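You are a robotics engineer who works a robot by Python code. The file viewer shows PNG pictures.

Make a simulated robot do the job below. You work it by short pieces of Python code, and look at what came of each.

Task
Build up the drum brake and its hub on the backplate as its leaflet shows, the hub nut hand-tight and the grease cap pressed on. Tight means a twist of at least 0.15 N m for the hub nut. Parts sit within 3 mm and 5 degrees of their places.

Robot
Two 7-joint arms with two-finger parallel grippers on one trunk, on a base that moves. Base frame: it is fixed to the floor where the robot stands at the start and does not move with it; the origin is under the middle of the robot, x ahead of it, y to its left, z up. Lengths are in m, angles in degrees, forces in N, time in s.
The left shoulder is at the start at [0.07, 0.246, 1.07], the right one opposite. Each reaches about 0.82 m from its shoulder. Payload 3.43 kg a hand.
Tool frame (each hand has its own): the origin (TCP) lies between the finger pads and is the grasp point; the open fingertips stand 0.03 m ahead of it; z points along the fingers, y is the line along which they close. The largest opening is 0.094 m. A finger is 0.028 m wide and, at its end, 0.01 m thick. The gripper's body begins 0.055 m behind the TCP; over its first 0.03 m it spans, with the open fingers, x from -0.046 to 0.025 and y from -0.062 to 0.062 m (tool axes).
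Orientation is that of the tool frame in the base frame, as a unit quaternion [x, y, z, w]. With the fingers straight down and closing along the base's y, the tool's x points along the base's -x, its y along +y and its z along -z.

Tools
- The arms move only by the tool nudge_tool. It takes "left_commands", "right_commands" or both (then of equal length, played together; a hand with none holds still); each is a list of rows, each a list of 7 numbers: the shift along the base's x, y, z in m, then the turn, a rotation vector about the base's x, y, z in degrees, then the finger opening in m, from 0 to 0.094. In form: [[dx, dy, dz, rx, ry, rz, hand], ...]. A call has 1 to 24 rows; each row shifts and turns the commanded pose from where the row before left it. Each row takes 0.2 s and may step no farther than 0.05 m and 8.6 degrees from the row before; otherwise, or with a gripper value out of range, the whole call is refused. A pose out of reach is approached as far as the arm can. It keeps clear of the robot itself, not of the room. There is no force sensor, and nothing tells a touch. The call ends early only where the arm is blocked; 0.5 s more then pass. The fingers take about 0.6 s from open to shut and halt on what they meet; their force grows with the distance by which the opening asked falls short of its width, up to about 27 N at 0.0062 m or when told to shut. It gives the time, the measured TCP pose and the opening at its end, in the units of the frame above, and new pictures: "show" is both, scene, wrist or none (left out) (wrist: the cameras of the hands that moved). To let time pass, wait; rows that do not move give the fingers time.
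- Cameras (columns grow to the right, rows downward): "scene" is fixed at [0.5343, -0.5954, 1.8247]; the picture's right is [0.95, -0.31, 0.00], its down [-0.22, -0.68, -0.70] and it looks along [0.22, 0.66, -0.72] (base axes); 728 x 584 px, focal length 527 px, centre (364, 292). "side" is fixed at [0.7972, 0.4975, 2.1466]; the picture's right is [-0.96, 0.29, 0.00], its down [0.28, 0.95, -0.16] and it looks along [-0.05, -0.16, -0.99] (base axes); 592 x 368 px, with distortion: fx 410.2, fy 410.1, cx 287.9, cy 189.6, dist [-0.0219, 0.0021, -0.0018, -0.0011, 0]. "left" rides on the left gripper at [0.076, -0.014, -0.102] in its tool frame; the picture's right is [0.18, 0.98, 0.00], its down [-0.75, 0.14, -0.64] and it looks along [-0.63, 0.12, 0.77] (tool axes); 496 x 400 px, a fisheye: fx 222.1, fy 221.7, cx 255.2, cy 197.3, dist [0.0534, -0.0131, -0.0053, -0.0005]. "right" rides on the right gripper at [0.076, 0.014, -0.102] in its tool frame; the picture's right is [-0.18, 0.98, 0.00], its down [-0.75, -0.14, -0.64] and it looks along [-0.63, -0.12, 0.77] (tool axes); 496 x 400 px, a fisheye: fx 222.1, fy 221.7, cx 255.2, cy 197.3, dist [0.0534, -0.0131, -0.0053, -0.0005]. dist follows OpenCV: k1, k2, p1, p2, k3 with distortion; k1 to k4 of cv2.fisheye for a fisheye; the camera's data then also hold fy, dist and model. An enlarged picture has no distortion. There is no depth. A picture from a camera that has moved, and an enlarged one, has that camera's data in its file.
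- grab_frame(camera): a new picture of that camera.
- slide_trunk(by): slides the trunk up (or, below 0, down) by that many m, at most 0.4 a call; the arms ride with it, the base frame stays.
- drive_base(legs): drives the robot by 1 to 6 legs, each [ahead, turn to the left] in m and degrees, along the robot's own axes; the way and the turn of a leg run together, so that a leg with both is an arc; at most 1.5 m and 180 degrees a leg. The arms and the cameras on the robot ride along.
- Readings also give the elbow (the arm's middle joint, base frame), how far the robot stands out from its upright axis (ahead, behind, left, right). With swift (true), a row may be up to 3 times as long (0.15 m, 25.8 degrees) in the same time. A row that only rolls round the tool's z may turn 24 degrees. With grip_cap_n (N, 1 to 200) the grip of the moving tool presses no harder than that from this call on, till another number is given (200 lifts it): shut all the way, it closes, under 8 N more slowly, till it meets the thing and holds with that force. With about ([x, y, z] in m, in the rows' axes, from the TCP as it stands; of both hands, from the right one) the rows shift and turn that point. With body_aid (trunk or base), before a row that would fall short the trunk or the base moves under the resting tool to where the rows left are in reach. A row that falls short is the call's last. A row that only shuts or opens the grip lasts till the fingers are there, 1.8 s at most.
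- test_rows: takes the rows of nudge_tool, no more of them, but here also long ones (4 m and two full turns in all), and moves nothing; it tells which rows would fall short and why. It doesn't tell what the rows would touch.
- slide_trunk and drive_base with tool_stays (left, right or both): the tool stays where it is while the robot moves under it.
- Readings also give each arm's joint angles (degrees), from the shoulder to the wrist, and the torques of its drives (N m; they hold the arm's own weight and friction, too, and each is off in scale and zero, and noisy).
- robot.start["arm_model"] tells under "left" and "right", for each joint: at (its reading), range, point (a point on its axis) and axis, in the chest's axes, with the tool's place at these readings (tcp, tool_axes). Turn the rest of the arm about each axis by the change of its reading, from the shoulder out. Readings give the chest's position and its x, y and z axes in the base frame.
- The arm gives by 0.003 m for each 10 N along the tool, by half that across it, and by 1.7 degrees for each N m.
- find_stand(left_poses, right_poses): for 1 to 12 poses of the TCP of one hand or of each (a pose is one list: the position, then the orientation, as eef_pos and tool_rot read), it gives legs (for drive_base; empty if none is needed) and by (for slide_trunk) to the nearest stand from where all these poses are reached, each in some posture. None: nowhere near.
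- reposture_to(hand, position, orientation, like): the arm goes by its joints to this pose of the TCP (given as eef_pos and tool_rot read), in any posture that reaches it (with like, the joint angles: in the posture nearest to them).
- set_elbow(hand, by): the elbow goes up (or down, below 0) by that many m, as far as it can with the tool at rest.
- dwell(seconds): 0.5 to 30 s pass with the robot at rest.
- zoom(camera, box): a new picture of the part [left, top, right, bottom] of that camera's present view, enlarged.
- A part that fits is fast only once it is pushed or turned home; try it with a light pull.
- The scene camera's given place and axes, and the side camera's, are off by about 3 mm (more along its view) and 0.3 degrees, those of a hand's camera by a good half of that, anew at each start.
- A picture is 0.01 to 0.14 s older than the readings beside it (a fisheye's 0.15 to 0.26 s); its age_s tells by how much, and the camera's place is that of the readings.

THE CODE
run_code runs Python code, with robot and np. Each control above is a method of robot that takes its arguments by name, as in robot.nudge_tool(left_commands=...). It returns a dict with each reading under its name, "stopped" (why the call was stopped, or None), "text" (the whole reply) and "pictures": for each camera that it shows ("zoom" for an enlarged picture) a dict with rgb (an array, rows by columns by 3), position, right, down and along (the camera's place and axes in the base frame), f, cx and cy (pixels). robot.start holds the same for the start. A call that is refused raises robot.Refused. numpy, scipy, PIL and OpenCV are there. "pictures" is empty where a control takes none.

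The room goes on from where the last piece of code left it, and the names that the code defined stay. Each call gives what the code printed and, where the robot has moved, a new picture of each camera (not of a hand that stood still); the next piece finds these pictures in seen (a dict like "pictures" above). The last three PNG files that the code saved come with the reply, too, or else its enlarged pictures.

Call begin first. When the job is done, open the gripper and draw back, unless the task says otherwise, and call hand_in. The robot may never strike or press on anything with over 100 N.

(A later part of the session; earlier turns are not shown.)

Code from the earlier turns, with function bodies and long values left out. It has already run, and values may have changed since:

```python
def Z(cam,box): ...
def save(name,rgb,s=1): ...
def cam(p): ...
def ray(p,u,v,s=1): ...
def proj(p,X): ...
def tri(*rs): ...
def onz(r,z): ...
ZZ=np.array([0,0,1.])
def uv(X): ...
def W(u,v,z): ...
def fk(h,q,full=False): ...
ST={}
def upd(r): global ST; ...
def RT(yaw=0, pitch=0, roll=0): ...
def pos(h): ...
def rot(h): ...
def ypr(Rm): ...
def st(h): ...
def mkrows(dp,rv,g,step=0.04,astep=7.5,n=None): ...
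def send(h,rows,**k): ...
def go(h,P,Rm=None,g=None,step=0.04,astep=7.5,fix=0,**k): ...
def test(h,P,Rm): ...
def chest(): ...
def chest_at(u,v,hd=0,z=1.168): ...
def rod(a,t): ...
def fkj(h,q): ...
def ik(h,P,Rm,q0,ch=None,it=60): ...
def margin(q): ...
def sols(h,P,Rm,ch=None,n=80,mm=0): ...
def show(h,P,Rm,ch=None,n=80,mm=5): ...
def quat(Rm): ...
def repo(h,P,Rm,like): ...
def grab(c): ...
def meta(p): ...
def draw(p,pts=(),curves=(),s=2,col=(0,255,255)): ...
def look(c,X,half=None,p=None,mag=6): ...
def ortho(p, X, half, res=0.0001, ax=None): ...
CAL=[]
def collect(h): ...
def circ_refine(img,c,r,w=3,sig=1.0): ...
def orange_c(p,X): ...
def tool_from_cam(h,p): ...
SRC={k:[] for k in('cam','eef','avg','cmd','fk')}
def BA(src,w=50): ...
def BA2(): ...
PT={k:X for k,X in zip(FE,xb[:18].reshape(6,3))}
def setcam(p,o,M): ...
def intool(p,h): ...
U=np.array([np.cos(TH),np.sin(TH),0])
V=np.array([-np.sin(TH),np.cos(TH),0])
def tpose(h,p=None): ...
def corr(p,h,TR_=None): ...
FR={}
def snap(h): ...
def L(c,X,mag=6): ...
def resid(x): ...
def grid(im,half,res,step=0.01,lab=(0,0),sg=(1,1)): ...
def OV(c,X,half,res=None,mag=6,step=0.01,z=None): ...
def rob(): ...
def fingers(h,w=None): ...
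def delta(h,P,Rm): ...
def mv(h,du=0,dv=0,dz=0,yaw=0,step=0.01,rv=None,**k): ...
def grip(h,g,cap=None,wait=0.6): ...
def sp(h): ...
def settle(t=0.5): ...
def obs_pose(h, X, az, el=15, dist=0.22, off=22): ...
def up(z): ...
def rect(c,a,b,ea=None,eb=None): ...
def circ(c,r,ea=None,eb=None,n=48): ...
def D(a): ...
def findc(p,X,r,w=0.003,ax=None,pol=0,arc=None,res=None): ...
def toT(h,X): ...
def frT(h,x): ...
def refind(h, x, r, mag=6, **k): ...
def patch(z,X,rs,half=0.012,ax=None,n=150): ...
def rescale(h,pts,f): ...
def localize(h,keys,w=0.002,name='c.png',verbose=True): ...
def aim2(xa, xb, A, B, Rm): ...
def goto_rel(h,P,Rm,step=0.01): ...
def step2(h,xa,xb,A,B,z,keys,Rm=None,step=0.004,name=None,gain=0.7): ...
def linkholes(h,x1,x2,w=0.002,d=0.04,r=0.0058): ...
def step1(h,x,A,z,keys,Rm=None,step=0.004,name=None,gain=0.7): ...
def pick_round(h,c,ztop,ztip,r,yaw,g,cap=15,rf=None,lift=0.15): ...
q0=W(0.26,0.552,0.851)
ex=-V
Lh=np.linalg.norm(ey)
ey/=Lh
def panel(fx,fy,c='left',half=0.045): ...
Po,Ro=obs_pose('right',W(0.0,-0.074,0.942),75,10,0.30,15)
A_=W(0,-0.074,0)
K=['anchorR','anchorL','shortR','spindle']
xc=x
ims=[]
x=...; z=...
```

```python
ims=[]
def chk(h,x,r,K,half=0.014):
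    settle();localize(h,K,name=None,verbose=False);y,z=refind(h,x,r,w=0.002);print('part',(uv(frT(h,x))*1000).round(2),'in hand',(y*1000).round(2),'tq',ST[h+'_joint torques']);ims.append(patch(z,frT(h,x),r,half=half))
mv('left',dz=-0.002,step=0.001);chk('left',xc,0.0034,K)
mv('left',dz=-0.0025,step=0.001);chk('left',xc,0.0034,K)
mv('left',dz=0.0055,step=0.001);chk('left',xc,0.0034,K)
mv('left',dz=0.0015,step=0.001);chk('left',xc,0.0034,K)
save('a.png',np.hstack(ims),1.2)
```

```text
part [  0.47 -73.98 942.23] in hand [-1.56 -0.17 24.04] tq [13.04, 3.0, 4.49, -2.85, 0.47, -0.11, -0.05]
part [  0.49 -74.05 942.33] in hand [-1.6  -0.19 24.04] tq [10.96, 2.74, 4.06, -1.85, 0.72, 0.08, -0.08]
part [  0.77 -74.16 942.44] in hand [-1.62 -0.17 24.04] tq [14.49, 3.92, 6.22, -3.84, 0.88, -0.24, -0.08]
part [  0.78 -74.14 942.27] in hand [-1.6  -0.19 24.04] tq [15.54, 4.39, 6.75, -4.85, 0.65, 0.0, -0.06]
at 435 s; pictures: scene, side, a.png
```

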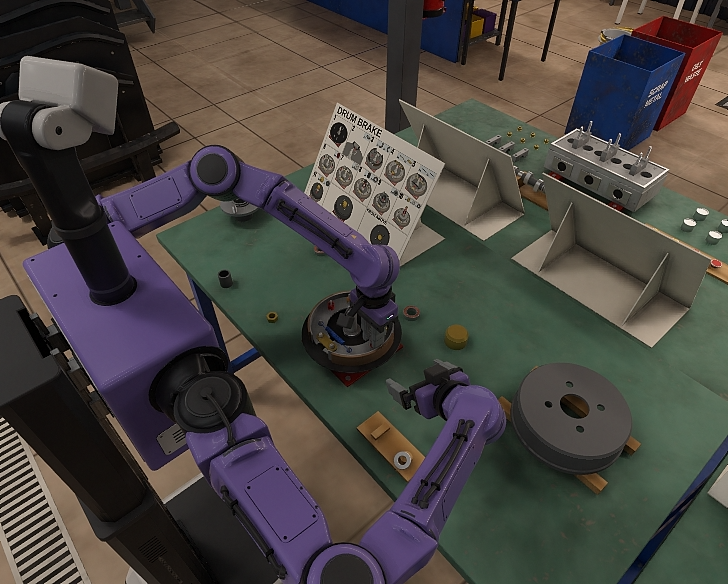

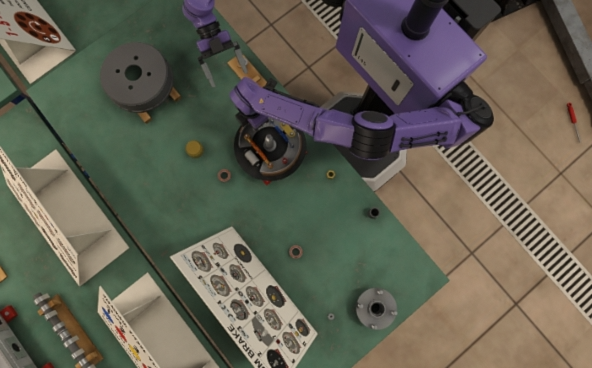

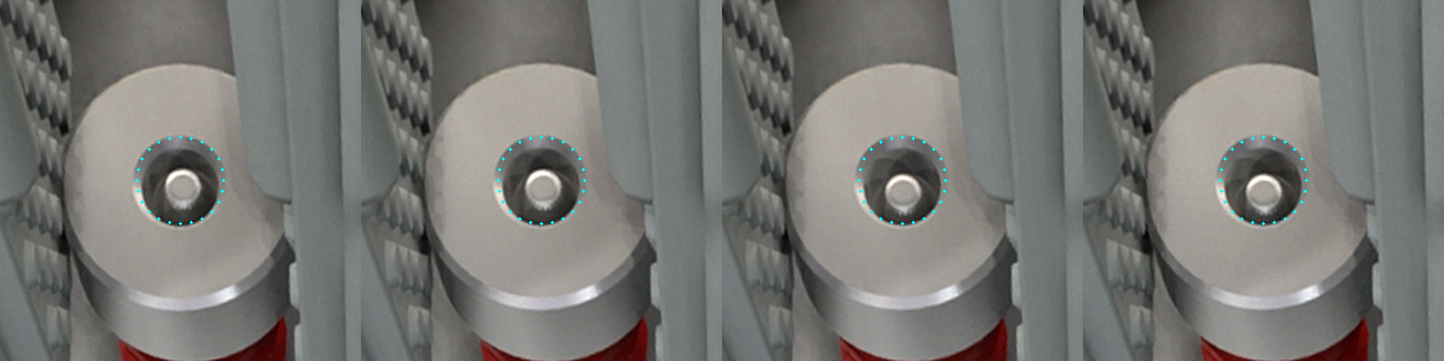

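```python
mv('left',dz=-0.0015,du=0.0003,step=0.001);settle()
grip('left',0.026);mv('left',dz=0.03,step=0.01);mv('left',dz=0.08,step=0.03)
go('left',W(0.02,0.3,1.06),RT(0),g=0.035);settle()
snap('right');save('a.png',up(L('right',W(0.0,-0.074,0.942))),1.5)
c=W(0.1865,0.5258,0)
test('left',c+0.883*ZZ,RT(0))
show('left',c+0.883*ZZ,RT(0),n=10)
```

```text
left width 0.0256
every row is in reach
[ 78.  32.  99.  26. -66. -99.  24.] m 24 elbow [-0.14  0.46  1.12]
[  78.    5. -101.   26. -106.  102.  118.] m 24 elbow [-0.11  0.38  1.11]
[ 79.  32.  97.  26.  55.  99. 143.] m 24 elbow [-0.14  0.46  1.12]
[  81.    5.  -88.   26. -117.   98.  119.] m 24 elbow [-0.11  0.38  1.12]
[ 83.  32.  78.  26.  73.  94. 145.] m 24 elbow [-0.14  0.46  1.13]
[ 93.  25.  25.  26. 127.  84. 143.] m 24 elbow [-0.13  0.44  1.16]
at 442 s; pictures: scene, left, side, a.png
```

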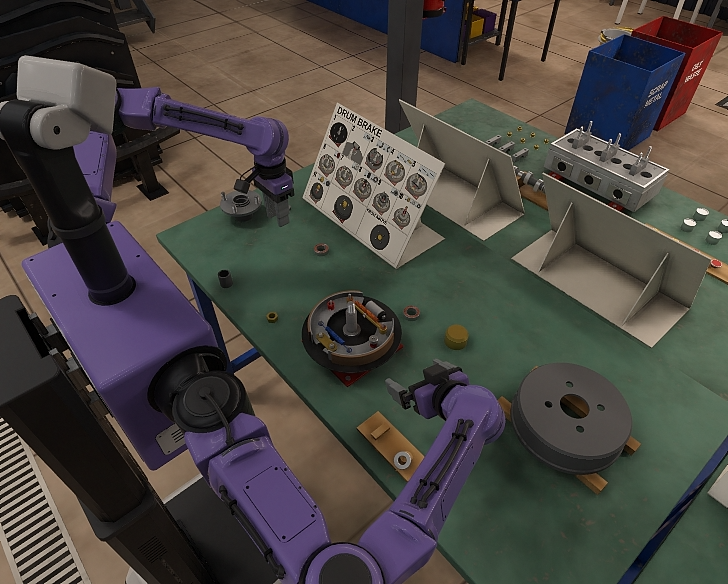

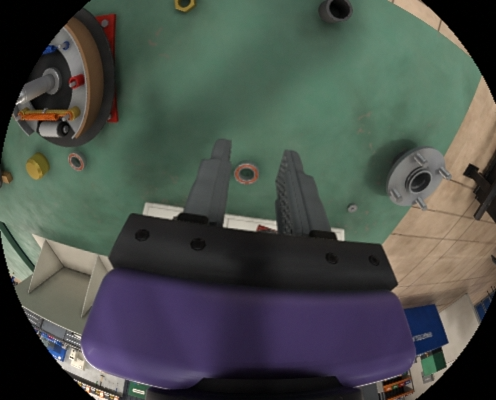

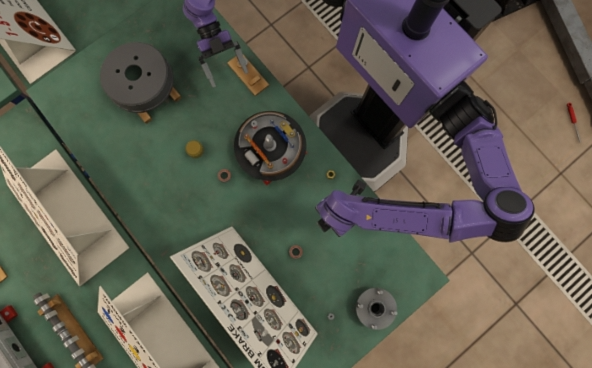

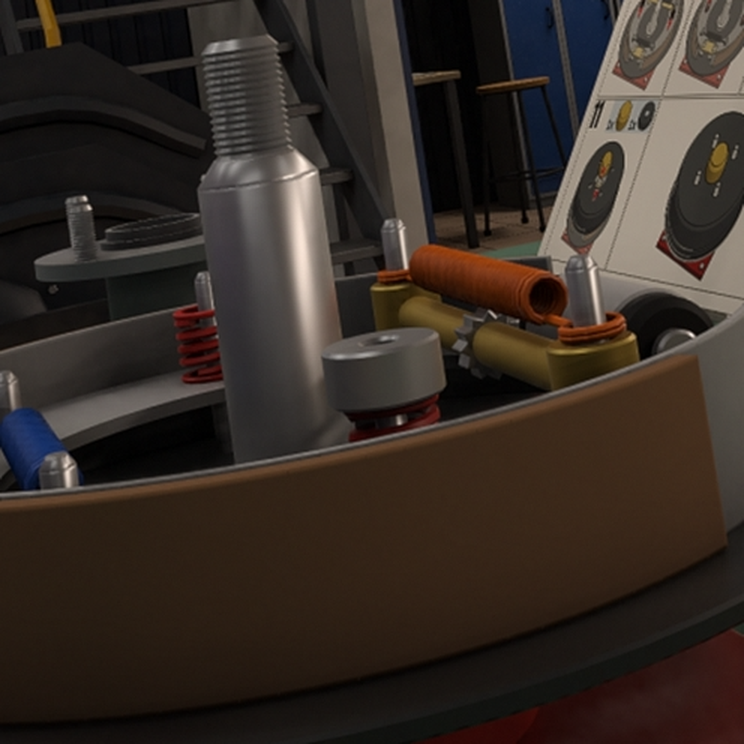

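```python
r=upd(robot.drive_base(legs=[[0.06,0]]));rob()
go('left',c+1.02*ZZ-0.02*U,RT(0));settle();go('left',c+0.915*ZZ,RT(0),step=0.025);settle();sp('left')
X=c+0.8588*ZZ;X=findc(L('left',X),X,0.0034,0.003);print(uv(X));save('a.png',patch(L('left',X),X,[0.0034,0.0095],0.014))
c=X.copy();c[2]=0
xc=pick_round('left',c,0.8588,0.8522,0.0095,0,0.033,cap=200,rf=0.0034)
```

```text
robot u,v [-0.393  0.077] heading 0.5 chest z 1.1697
left uvz [186.6 526.2 915.3] ypr [-0.31 -0.03  0.05] w 0.0349 q [108  51  47  67 -44 -82  30] tq [15.97, -2.33, 6.29, -2.89, 0.01, 0.01, -0.04]
[0.1873 0.5256 0.8588]
left uvz [187.  525.6 882.5] ypr [0.25 0.04 0.12] w 0.0326 q [104  49  46  65 -44 -77  28] tq [16.27, -1.97, 5.74, -3.21, 0.05, 0.01, -0.06]
left width 0.0174
left uvz [187.2 525.6 882.3] ypr [0.25 0.04 0.12] w 0.0174 q [104  49  46  65 -44 -77  28] tq [15.88, -2.3, 5.79, -3.1, 0.07, -0.01, -0.04]
[-0.1838 -0.2488 23.5438]
left uvz [ 187.2  523.8 1030.5] ypr [0.22 0.05 0.09] w 0.0174 q [121  51  47  67 -36 -98  38] tq [15.17, -4.67, 6.28, -3.27, 0.05, 0.03, -0.09]
[-0.1838 -0.2888 23.5438]
at 455 s; pictures: scene, right, left, side, a.png, b.png
```

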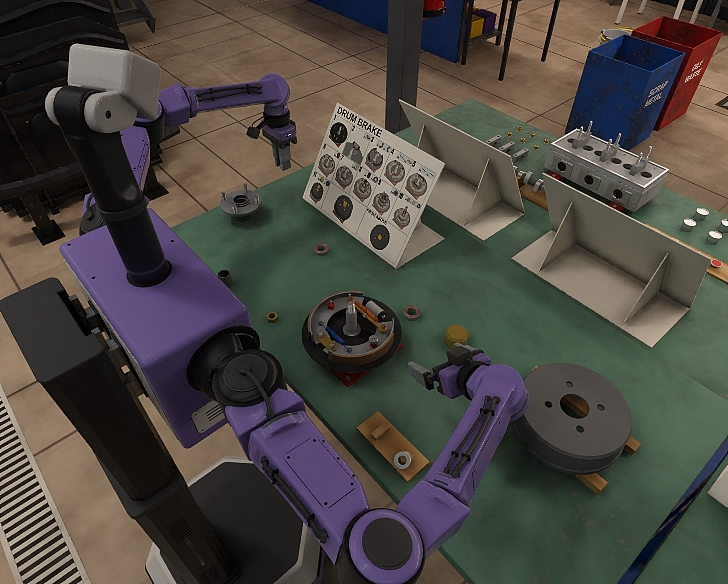

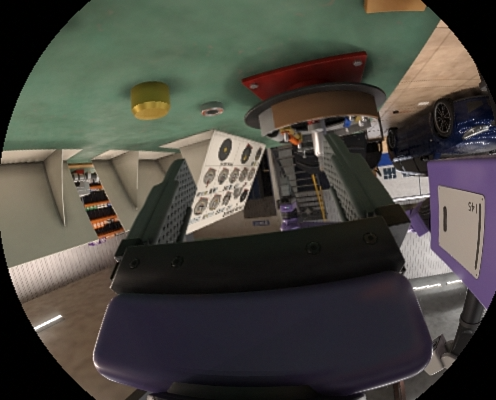

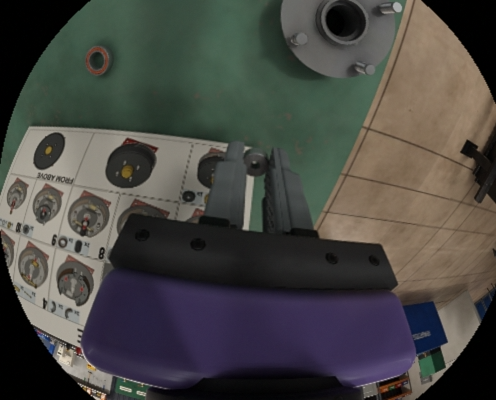

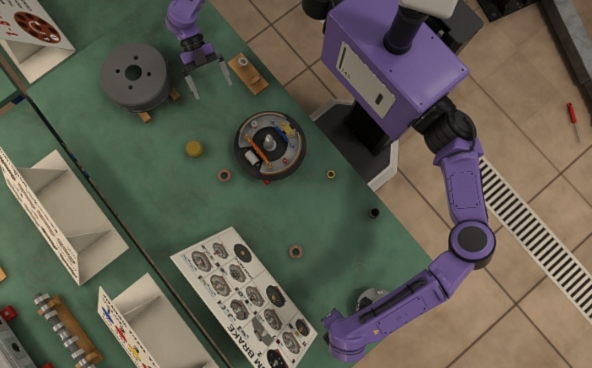

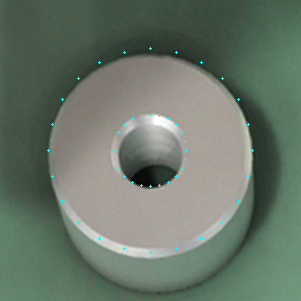

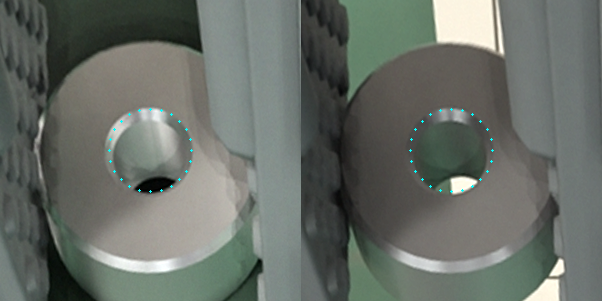

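```python
A_=W(0,0.074,0)
go('left',W(0.08,0.4,1.06),RT(0))
r=upd(robot.drive_base(legs=[[-0.05,0]]));rob()
go('left',A_+1.07*ZZ,RT(0));settle();go('left',A_+0.960*ZZ-RT(0)@xc,RT(0),step=0.02);settle()
K=['anchorR','anchorL','shortL','spindle']
localize('left',K);print(uv(frT('left',xc))*1000)
ims=[]
step1('left',xc,A_,0.954,K,gain=1)
step1('left',xc,A_,0.953,K)
for zt in(0.950,0.946,0.9425):
    step1('left',xc,A_,zt,K,step=0.0015)
    x,z=refind('left',xc,0.0034,w=0.0015);print(x*1000);ims.append(patch(z,frT('left',xc),0.0034,half=0.014))
save('a.png',np.hstack(ims),1.4)
```

```text
robot u,v [-0.444  0.08 ] heading 0.2 chest z 1.1706
loc left [ -1.4  73.9 984.2] [-0.25  0.08  0.08] corr [-0.32 -0.32  0.36] {'anchorR': 0.04, 'anchorL': 0.02, 'shortL': 0.05, 'spindle': 0.07}
[ -1.2034  73.6753 960.6119]
loc left [  0.1  75.  978.7] [-0.27  0.03  0.13] corr [-0.47 -0.22  0.22] {'anchorR': 0.01, 'anchorL': 0.1, 'shortL': 0.06, 'spindle': 0.08}
   err [0.27 0.75 1.17] tq [14.1, 2.89, 6.05, -3.98, 0.07, 0.0, -0.02]
loc left [ -0.6  74.  976.5] [-0.25  0.07  0.11] corr [-1.12 -0.24  0.6 ] {'anchorR': 0.04, 'anchorL': 0.01, 'shortL': 0.04, 'spindle': 0.08}
   err [-0.34 -0.24 -0.  ] tq [14.2, 2.68, 5.79, -3.93, 0.07, 0.01, -0.03]
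loc left [  0.3  74.3 973.3] [-0.23  0.15  0.12] corr [-0.14 -0.75  0.14] {'anchorR': 0.04, 'anchorL': 0.03, 'shortL': 0.03, 'spindle': 0.03}
   err [ 0.53  0.07 -0.28] tq [14.23, 2.6, 5.89, -3.88, 0.05, 0.0, -0.04]
[-0.2438 -0.2088 23.5438]
loc left [  0.6  73.9 968.7] [-0.26  0.05  0.08] corr [-1.31 -0.83  0.35] {'anchorR': 0.04, 'anchorL': 0.03, 'shortL': 0.04, 'spindle': 0.1}
   err [ 0.76 -0.33 -0.88] tq [14.36, 2.53, 5.84, -3.69, 0.06, 0.07, -0.09]
[-0.2438 -0.2288 23.5438]
loc left [  0.1  74.1 966.5] [-0.34  0.07  0.13] corr [-0.51  0.01  0.22] {'anchorR': 0.03, 'anchorL': 0.05, 'shortL': 0.09, 'spindle': 0.02}
   err [ 0.33 -0.09  0.47] tq [14.22, 2.21, 5.78, -3.68, 0.08, 0.01, -0.05]
[-0.2238 -0.2488 23.5438]
at 470 s; pictures: scene, right, left, side, c.png, a.png
```

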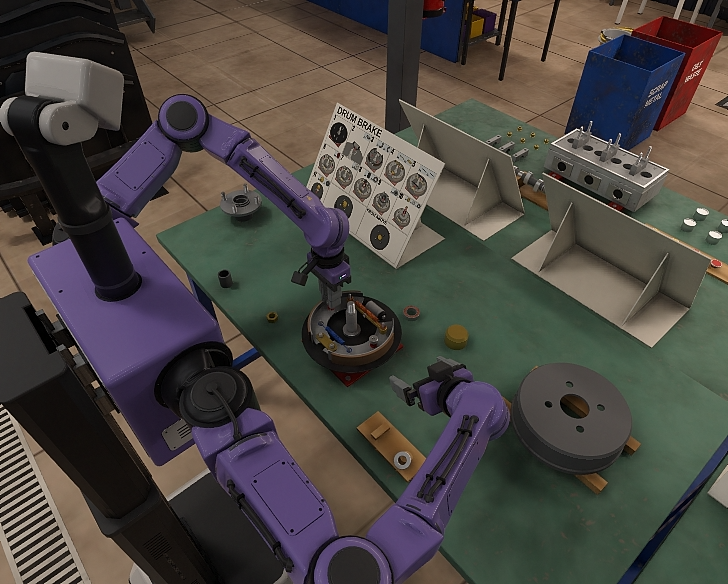

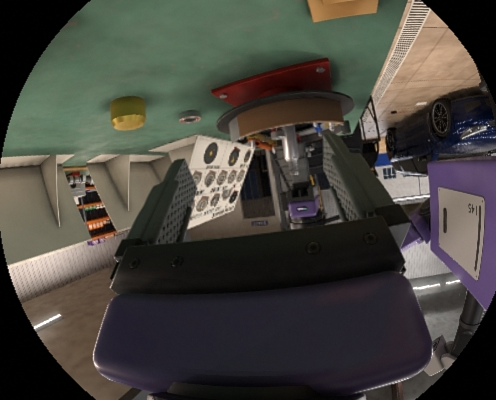

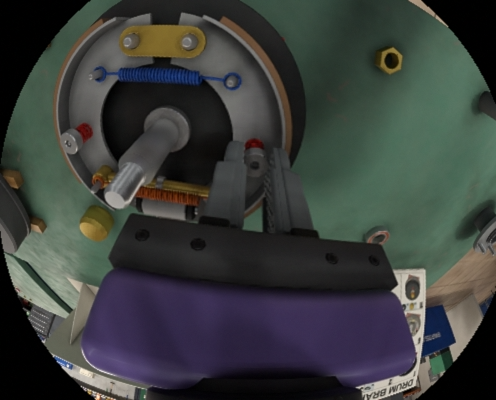

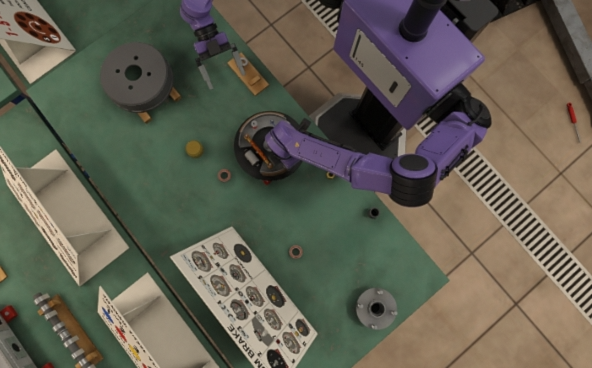

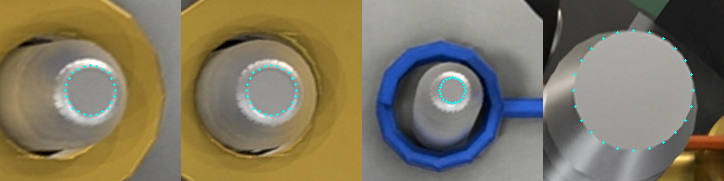

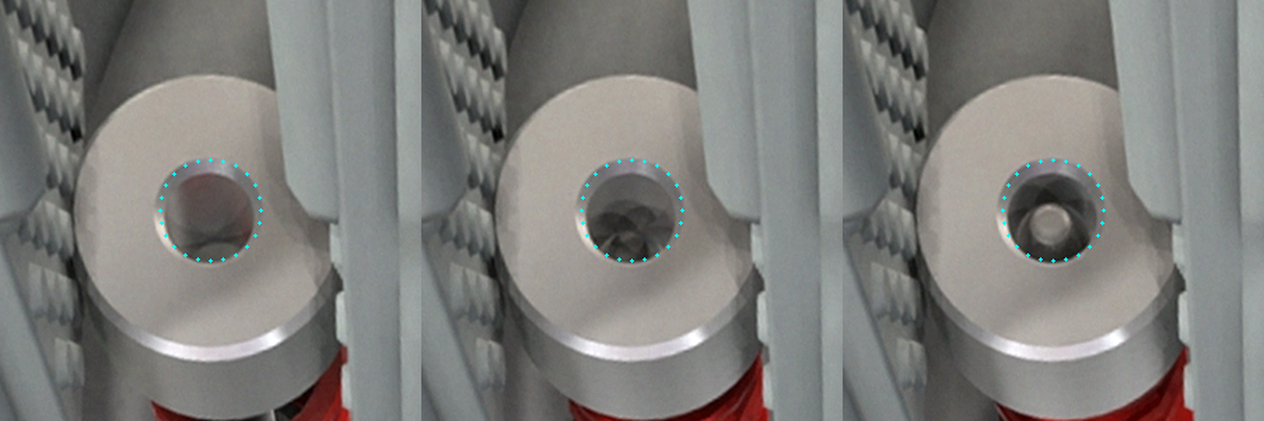

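```python
ims=[]
mv('left',dz=-0.003,step=0.001);chk('left',xc,0.0034,K)
mv('left',dz=-0.003,step=0.001);chk('left',xc,0.0034,K)
mv('left',dz=0.0055,step=0.001);chk('left',xc,0.0034,K)
mv('left',dz=0.002,step=0.001);chk('left',xc,0.0034,K)
save('a.png',np.hstack(ims),1.2)
```

```text
part [  0.54  74.16 942.38] in hand [-0.24 -0.23 23.54] tq [12.29, 1.81, 5.06, -2.64, 0.11, 0.32, -0.07]
part [  0.49  74.18 942.34] in hand [-0.32 -0.25 23.54] tq [10.48, 0.89, 3.48, -1.97, 0.16, 0.41, -0.07]
part [  0.49  74.16 942.26] in hand [-0.34 -0.29 23.54] tq [13.47, 2.36, 5.62, -3.24, 0.31, -0.27, -0.05]
part [  0.48  74.17 942.33] in hand [-0.34 -0.27 23.54] tq [15.29, 2.99, 6.66, -4.41, 0.18, -0.33, -0.09]
at 475 s; pictures: scene, side, a.png
```

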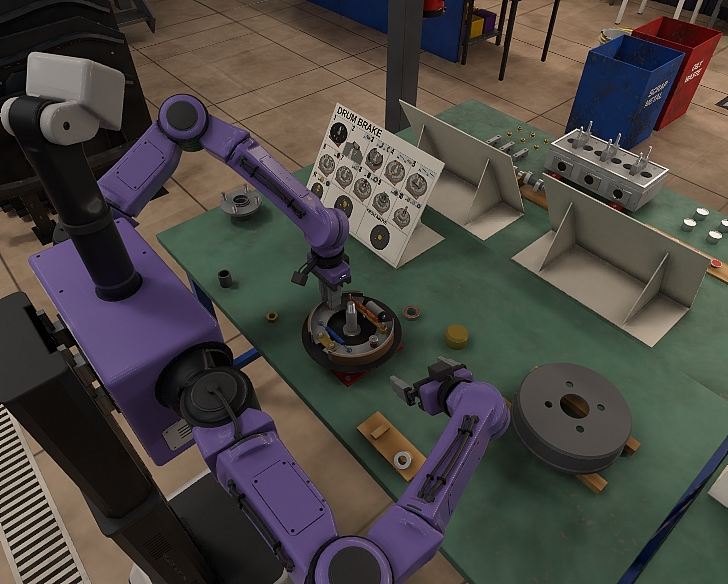

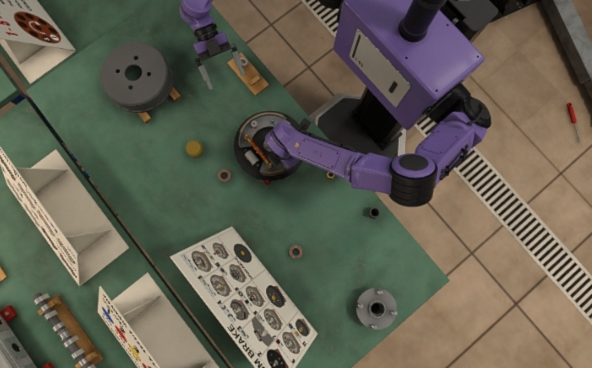

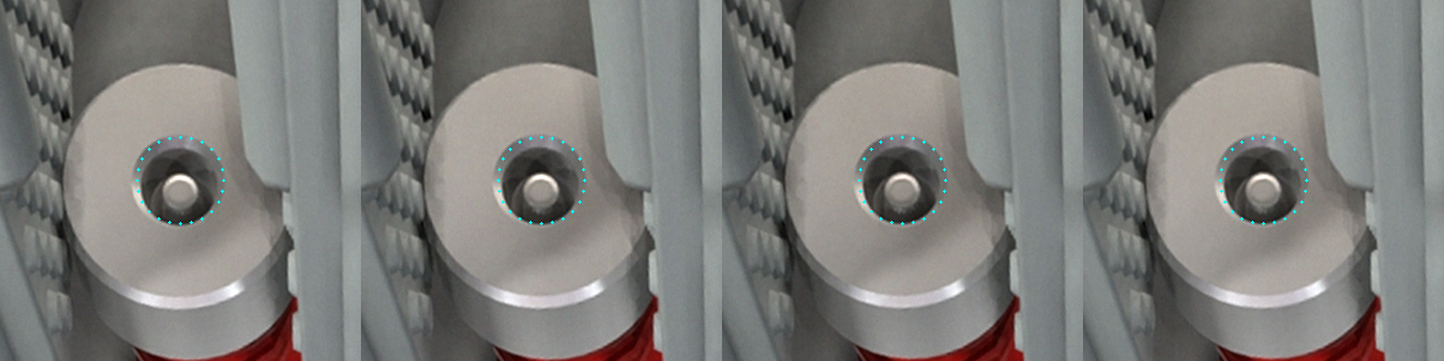

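```python
ims=[]
mv('left',dz=0.0015,step=0.001);chk('left',xc,0.0034,K)
mv('left',dz=-0.004,step=0.001);chk('left',xc,0.0034,K)
save('a.png',np.hstack(ims),1.2)
```

```text
part [  1.01  74.04 946.32] in hand [-0.34 -0.23 23.54] tq [13.84, 2.3, 5.88, -4.06, 0.04, 0.05, -0.04]
part [  0.72  73.65 942.64] in hand [-0.3  -0.29 23.54] tq [14.35, 2.68, 6.04, -3.74, 0.09, 0.11, -0.04]
at 478 s; pictures: scene, side, a.png
```

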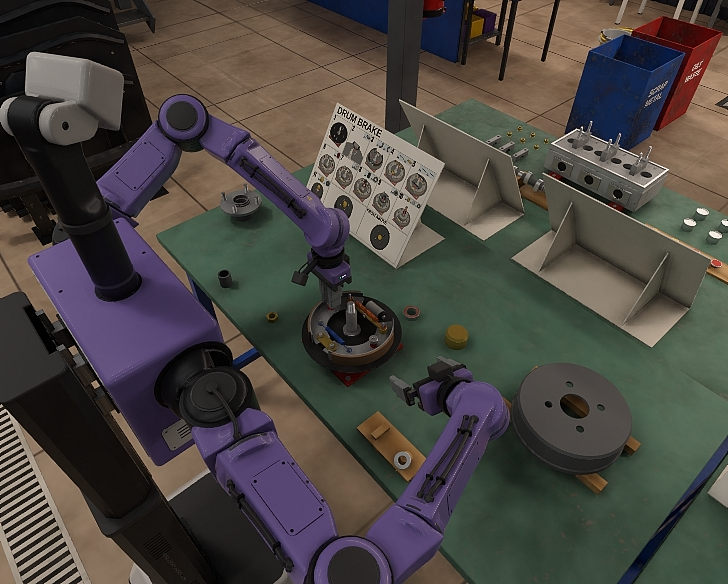

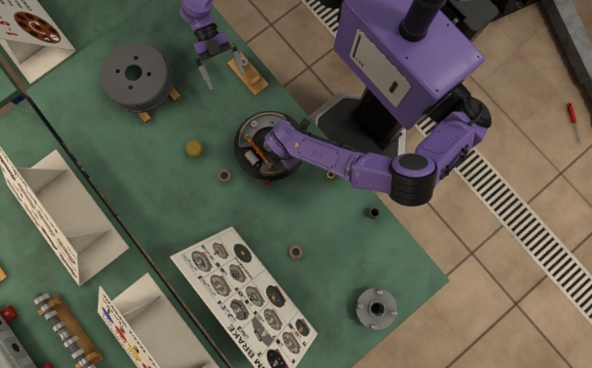

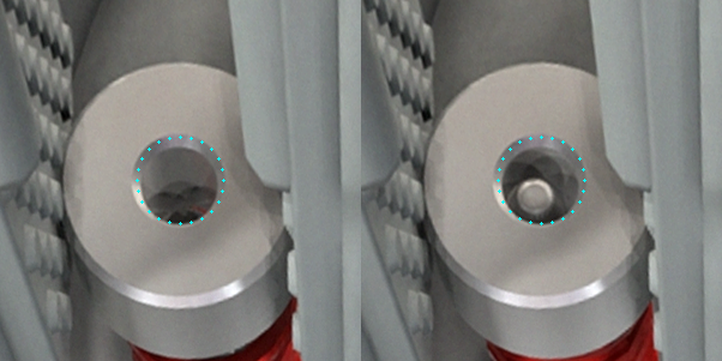

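```python
ims=[]
mv('left',dz=-0.003,dv=0.0003,step=0.001);chk('left',xc,0.0034,K)
mv('left',dz=-0.0028,step=0.001);chk('left',xc,0.0034,K)
mv('left',dz=0.005,step=0.001);chk('left',xc,0.0034,K)
mv('left',dz=0.0015,step=0.001);chk('left',xc,0.0034,K)
save('a.png',np.hstack(ims),1.2)
```

```text
part [  0.31  73.87 942.  ] in hand [-0.32 -0.27 23.54] tq [11.71, 1.35, 4.17, -2.79, 0.11, 0.24, -0.03]
part [  0.2   74.05 942.08] in hand [-0.32 -0.29 23.54] tq [9.89, 1.66, 2.04, -1.94, -0.06, -0.34, -0.07]
part [  0.74  74.8  942.21] in hand [-0.16  0.11 23.54] tq [14.65, 2.39, 5.23, -4.06, -0.21, -0.31, -0.03]
part [  0.87  74.66 943.  ] in hand [-0.34 -0.23 23.54] tq [14.3, 2.8, 5.85, -3.98, 0.01, -0.03, -0.06]
at 484 s; pictures: scene, side, a.png
```

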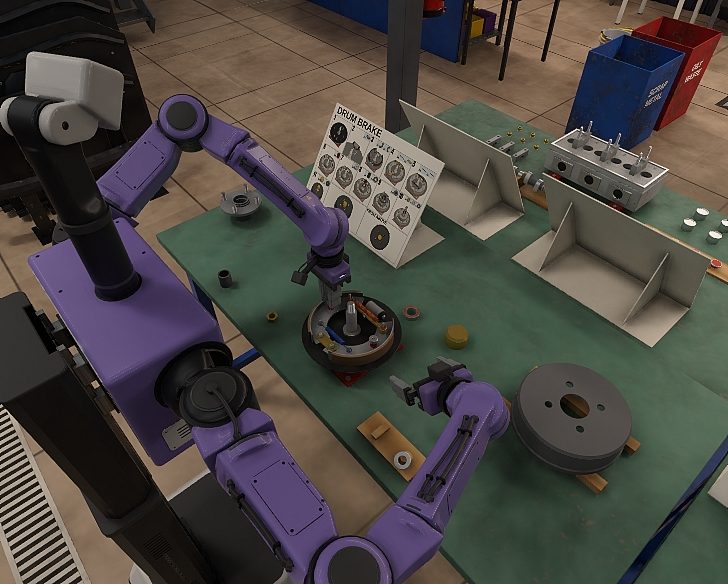

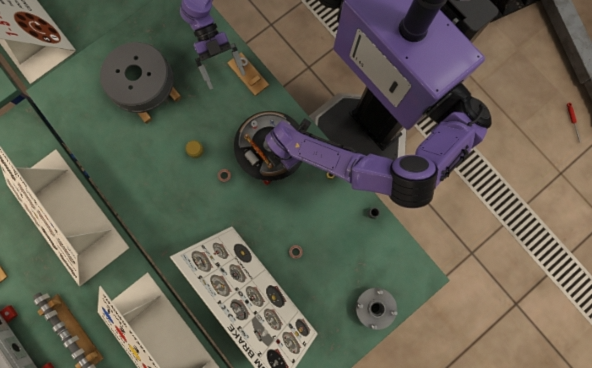

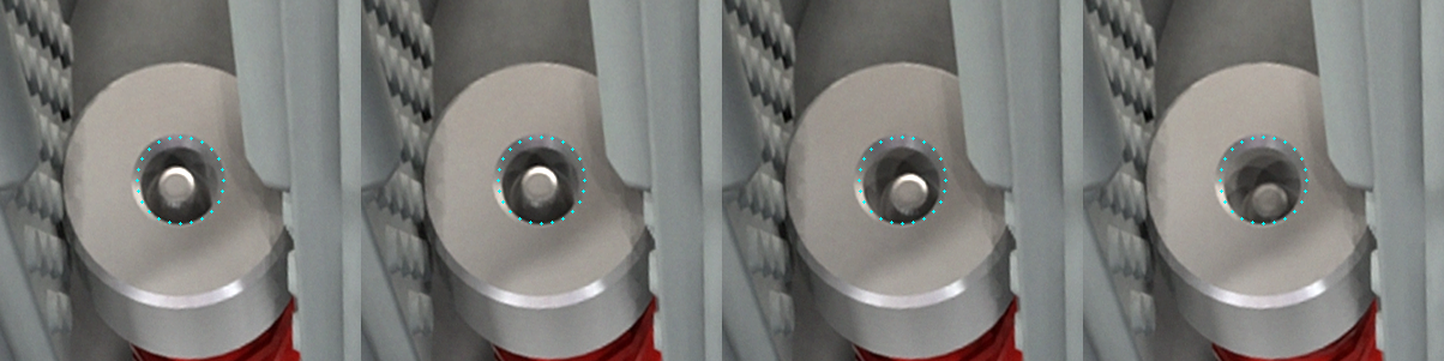

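```python
ims=[]
mv('left',dz=0.018,step=0.003);settle(1.5);localize('left',K,name=None)
step1('left',xc,A_,0.954,K,gain=1)
step1('left',xc,A_,0.949,K,step=0.0015)
step1('left',xc,A_,0.9435,K,step=0.0015)
mv('left',dz=-0.0035,step=0.001);chk('left',xc,0.0034,K)
mv('left',dz=-0.003,step=0.001);chk('left',xc,0.0034,K)
mv('left',dz=0.0055,step=0.001);chk('left',xc,0.0034,K)
mv('left',dz=0.0012,step=0.001);chk('left',xc,0.0034,K)
save('a.png',np.hstack(ims),1.2)
```

```text
loc left [ -1.   74.8 984. ] [-0.2   0.16 -0.16] corr [-0.47 -0.3   0.45] {'anchorR': 0.05, 'anchorL': 0.02, 'shortL': 0.05, 'spindle': 0.1}
loc left [  0.1  75.  978.5] [-0.19  0.08 -0.13] corr [ 0.02 -0.31  0.49] {'anchorR': 0.05, 'anchorL': 0.03, 'shortL': 0.03, 'spindle': 0.09}
   err [0.28 0.69 0.96] tq [14.09, 2.56, 5.55, -3.94, 0.1, 0.04, -0.06]
loc left [  0.4  74.3 972.3] [-0.23  0.12 -0.05] corr [-0.51 -0.29 -0.29] {'anchorR': 0.04, 'anchorL': 0.03, 'shortL': 0.1, 'spindle': 0.05}
   err [ 0.68  0.02 -0.19] tq [13.81, 2.29, 5.82, -4.07, 0.04, 0.03, -0.06]
loc left [  0.1  74.9 966.8] [-0.21  0.13 -0.1 ] corr [-0.65  0.17  0.15] {'anchorR': 0.06, 'anchorL': 0.02, 'shortL': 0.06, 'spindle': 0.06}
   err [ 0.38  0.57 -0.24] tq [13.95, 2.56, 5.63, -3.77, 0.06, 0.0, -0.03]
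part [  0.52  74.16 942.37] in hand [-0.34 -0.25 23.54] tq [12.0, 1.0, 4.22, -2.69, 0.16, 0.27, -0.04]
part [  0.52  74.16 942.33] in hand [-0.36 -0.23 23.54] tq [9.48, 0.99, 3.26, -2.21, 0.19, 0.17, -0.07]
part [  0.41  74.24 942.33] in hand [-0.4  -0.25 23.54] tq [13.66, 2.93, 5.35, -3.23, 0.28, -0.28, -0.06]
part [  0.38  74.21 942.39] in hand [-0.42 -0.25 23.54] tq [15.29, 4.05, 6.61, -4.29, 0.2, -0.31, -0.07]
at 498 s; pictures: scene, side, a.png
```

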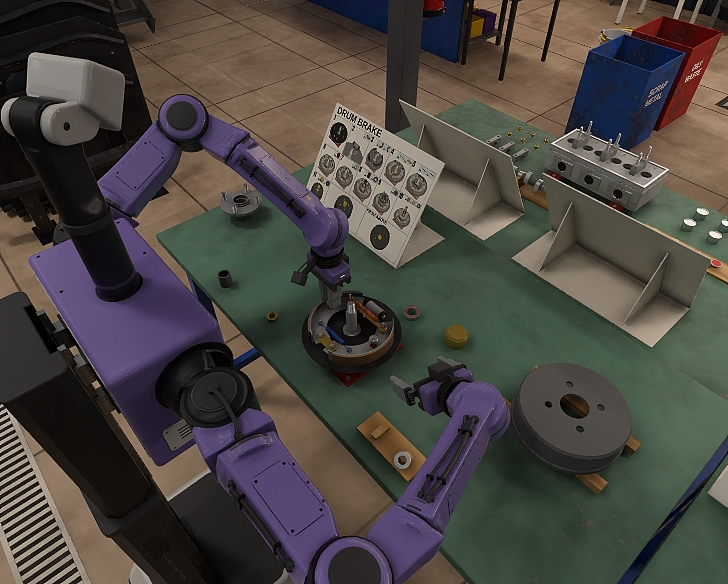

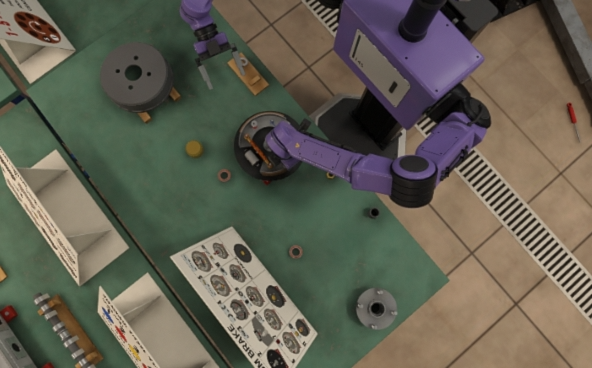

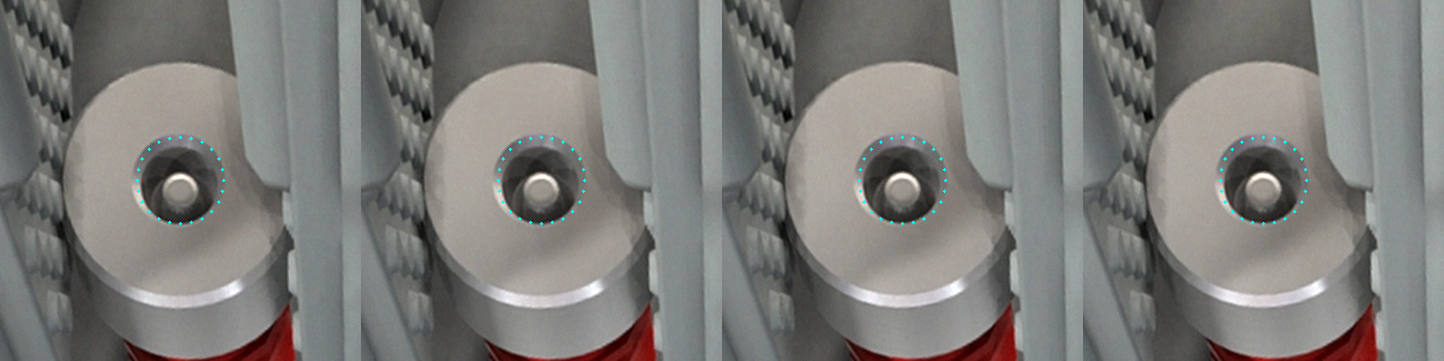

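```python
mv('left',dz=-0.0012,step=0.001);settle()
grip('left',0.026);mv('left',dz=0.03,step=0.01);mv('left',dz=0.08,step=0.03)
c=W(0.1463,0.3073,0)
go('left',c+1.02*ZZ,RT(0),g=0.06);settle();go('left',c+0.92*ZZ,RT(0));settle();sp('left')
zb=L('left',c+0.8628*ZZ,5)
bA=CAL[1]['z']['bearingA'];bA=corr(bA,'right',SRC['avg'][1])
save('a.png',np.hstack([OV('left',c+0.8628*ZZ,0.025,z=zb,step=0.005),OV('right',PT['bearingA'],0.025,z=bA,step=0.005)]))
save('b.png',L('scene',W(0,0,0.92),6)['rgb'],1.4)
```

```text
left width 0.0256
left uvz [146.4 305.6 920.1] ypr [ 0.26 -0.43 -0.02] w 0.0597 q [109  31  49  77 -43 -78  56] tq [17.09, -1.42, 6.37, -3.45, 0.11, 0.02, -0.05]
at 506 s; pictures: scene, left, side, a.png, b.png
```

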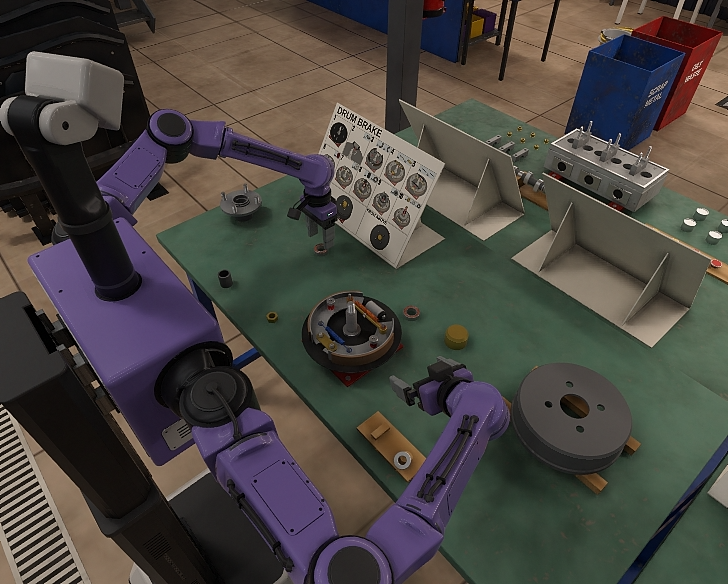

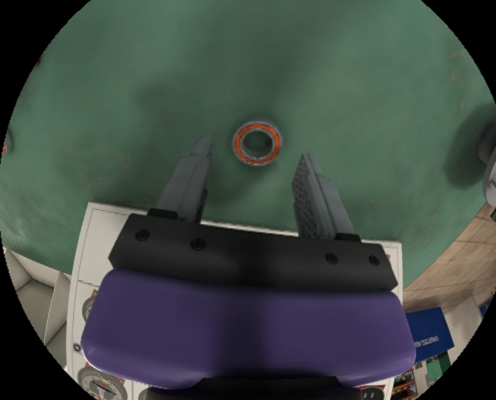

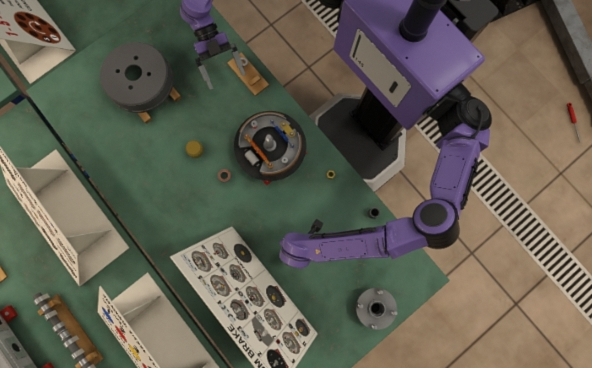

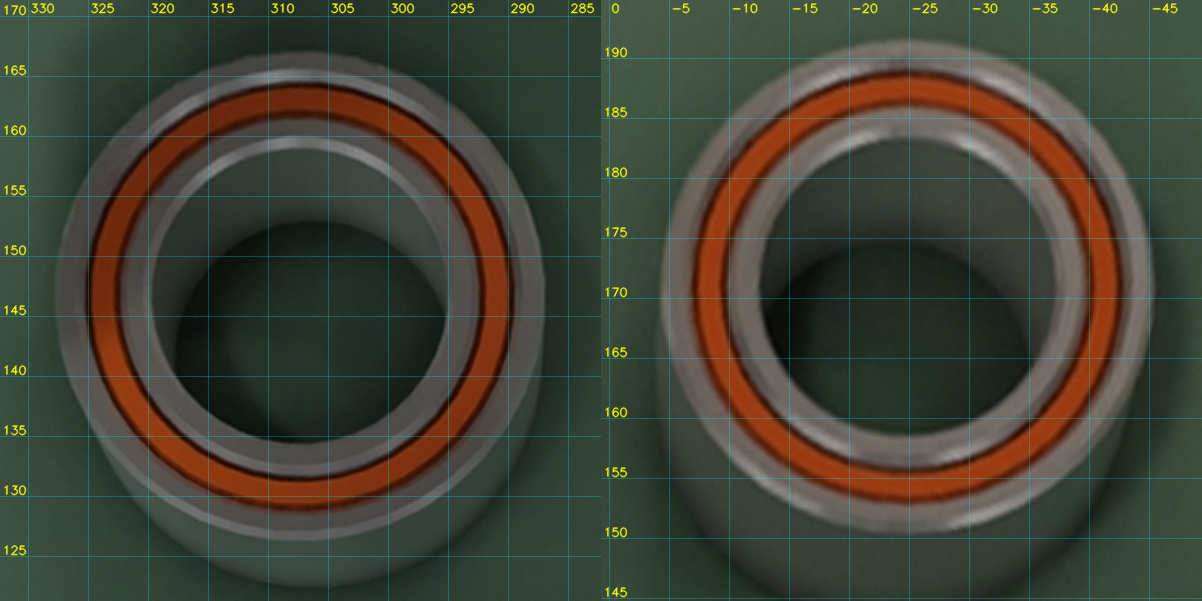

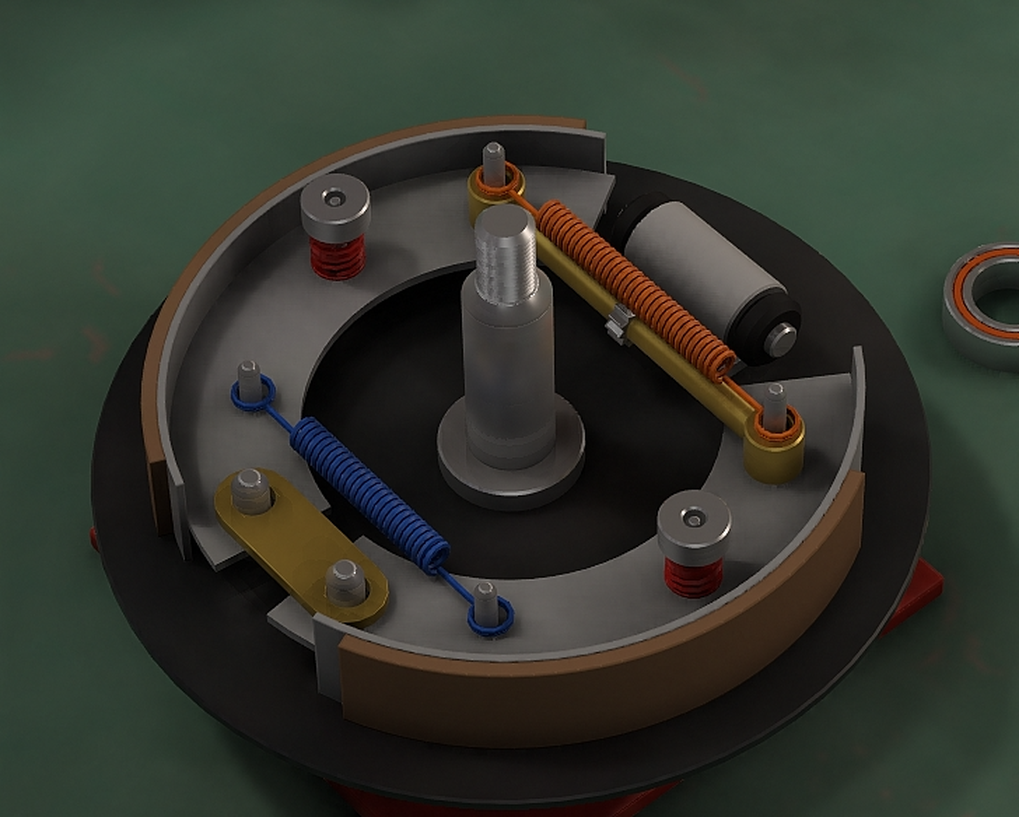

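```python
xb_=pick_round('left',W(0.1466,0.3074,0),0.8628,0.856,0.0204,0,0.056,cap=200,rf=0.0175,lift=0.19)
A_=W(0,0,0)
go('left',A_+1.07*ZZ,RT(0));settle();go('left',A_+1.014*ZZ-RT(0)@xb_,RT(0),step=0.02);settle()
K=['anchorR','anchorL','shortL','shortR']
localize('left',K);print(uv(frT('left',xb_))*1000)
Po,Ro=obs_pose('right',W(0.0,0.0,0.96),100,22,0.33,15);print(uv(Po),ypr(Ro));test('right',Po,Ro)
save('a.png',L('left',frT('left',xb_),4)['rgb'],1.5)
```

```text
left uvz [147.2 307.9 887.1] ypr [ 0.31  0.05 -0.3 ] w 0.0554 q [105  31  50  75 -46 -74  55] tq [17.59, -0.37, 5.99, -2.77, 0.05, 0.05, -0.06]
left width 0.0397
left uvz [147.2 308.  887.1] ypr [ 0.31  0.05 -0.29] w 0.0397 q [105  31  50  75 -46 -74  55] tq [17.13, -1.03, 6.0, -2.9, 0.07, 0.11, -0.05]
[ 1.3322  0.0872 24.2989]
left uvz [ 149.2  304.9 1077.7] ypr [ 0.31  0.03 -0.26] w 0.0397 q [124  31  52  74 -27 -98  61] tq [16.39, -1.95, 6.25, -4.4, 0.12, 0.02, -0.07]
[ 1.3759  0.306  24.2989]
loc left [   3.2   -0.7 1038.1] [-0.11 -0.25 -0.03] corr [-0.47  0.04 -0.04] {'anchorR': 0.18, 'anchorL': 0.07, 'shortL': 0.11, 'shortR': 0.2}
[   1.7347   -0.4229 1013.8142]
[ 0.0446 -0.1731  1.0611] [100.  43.   0.]
every row is in reach
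at 518 s; pictures: scene, left, side, b.png, c.png, a.png
```

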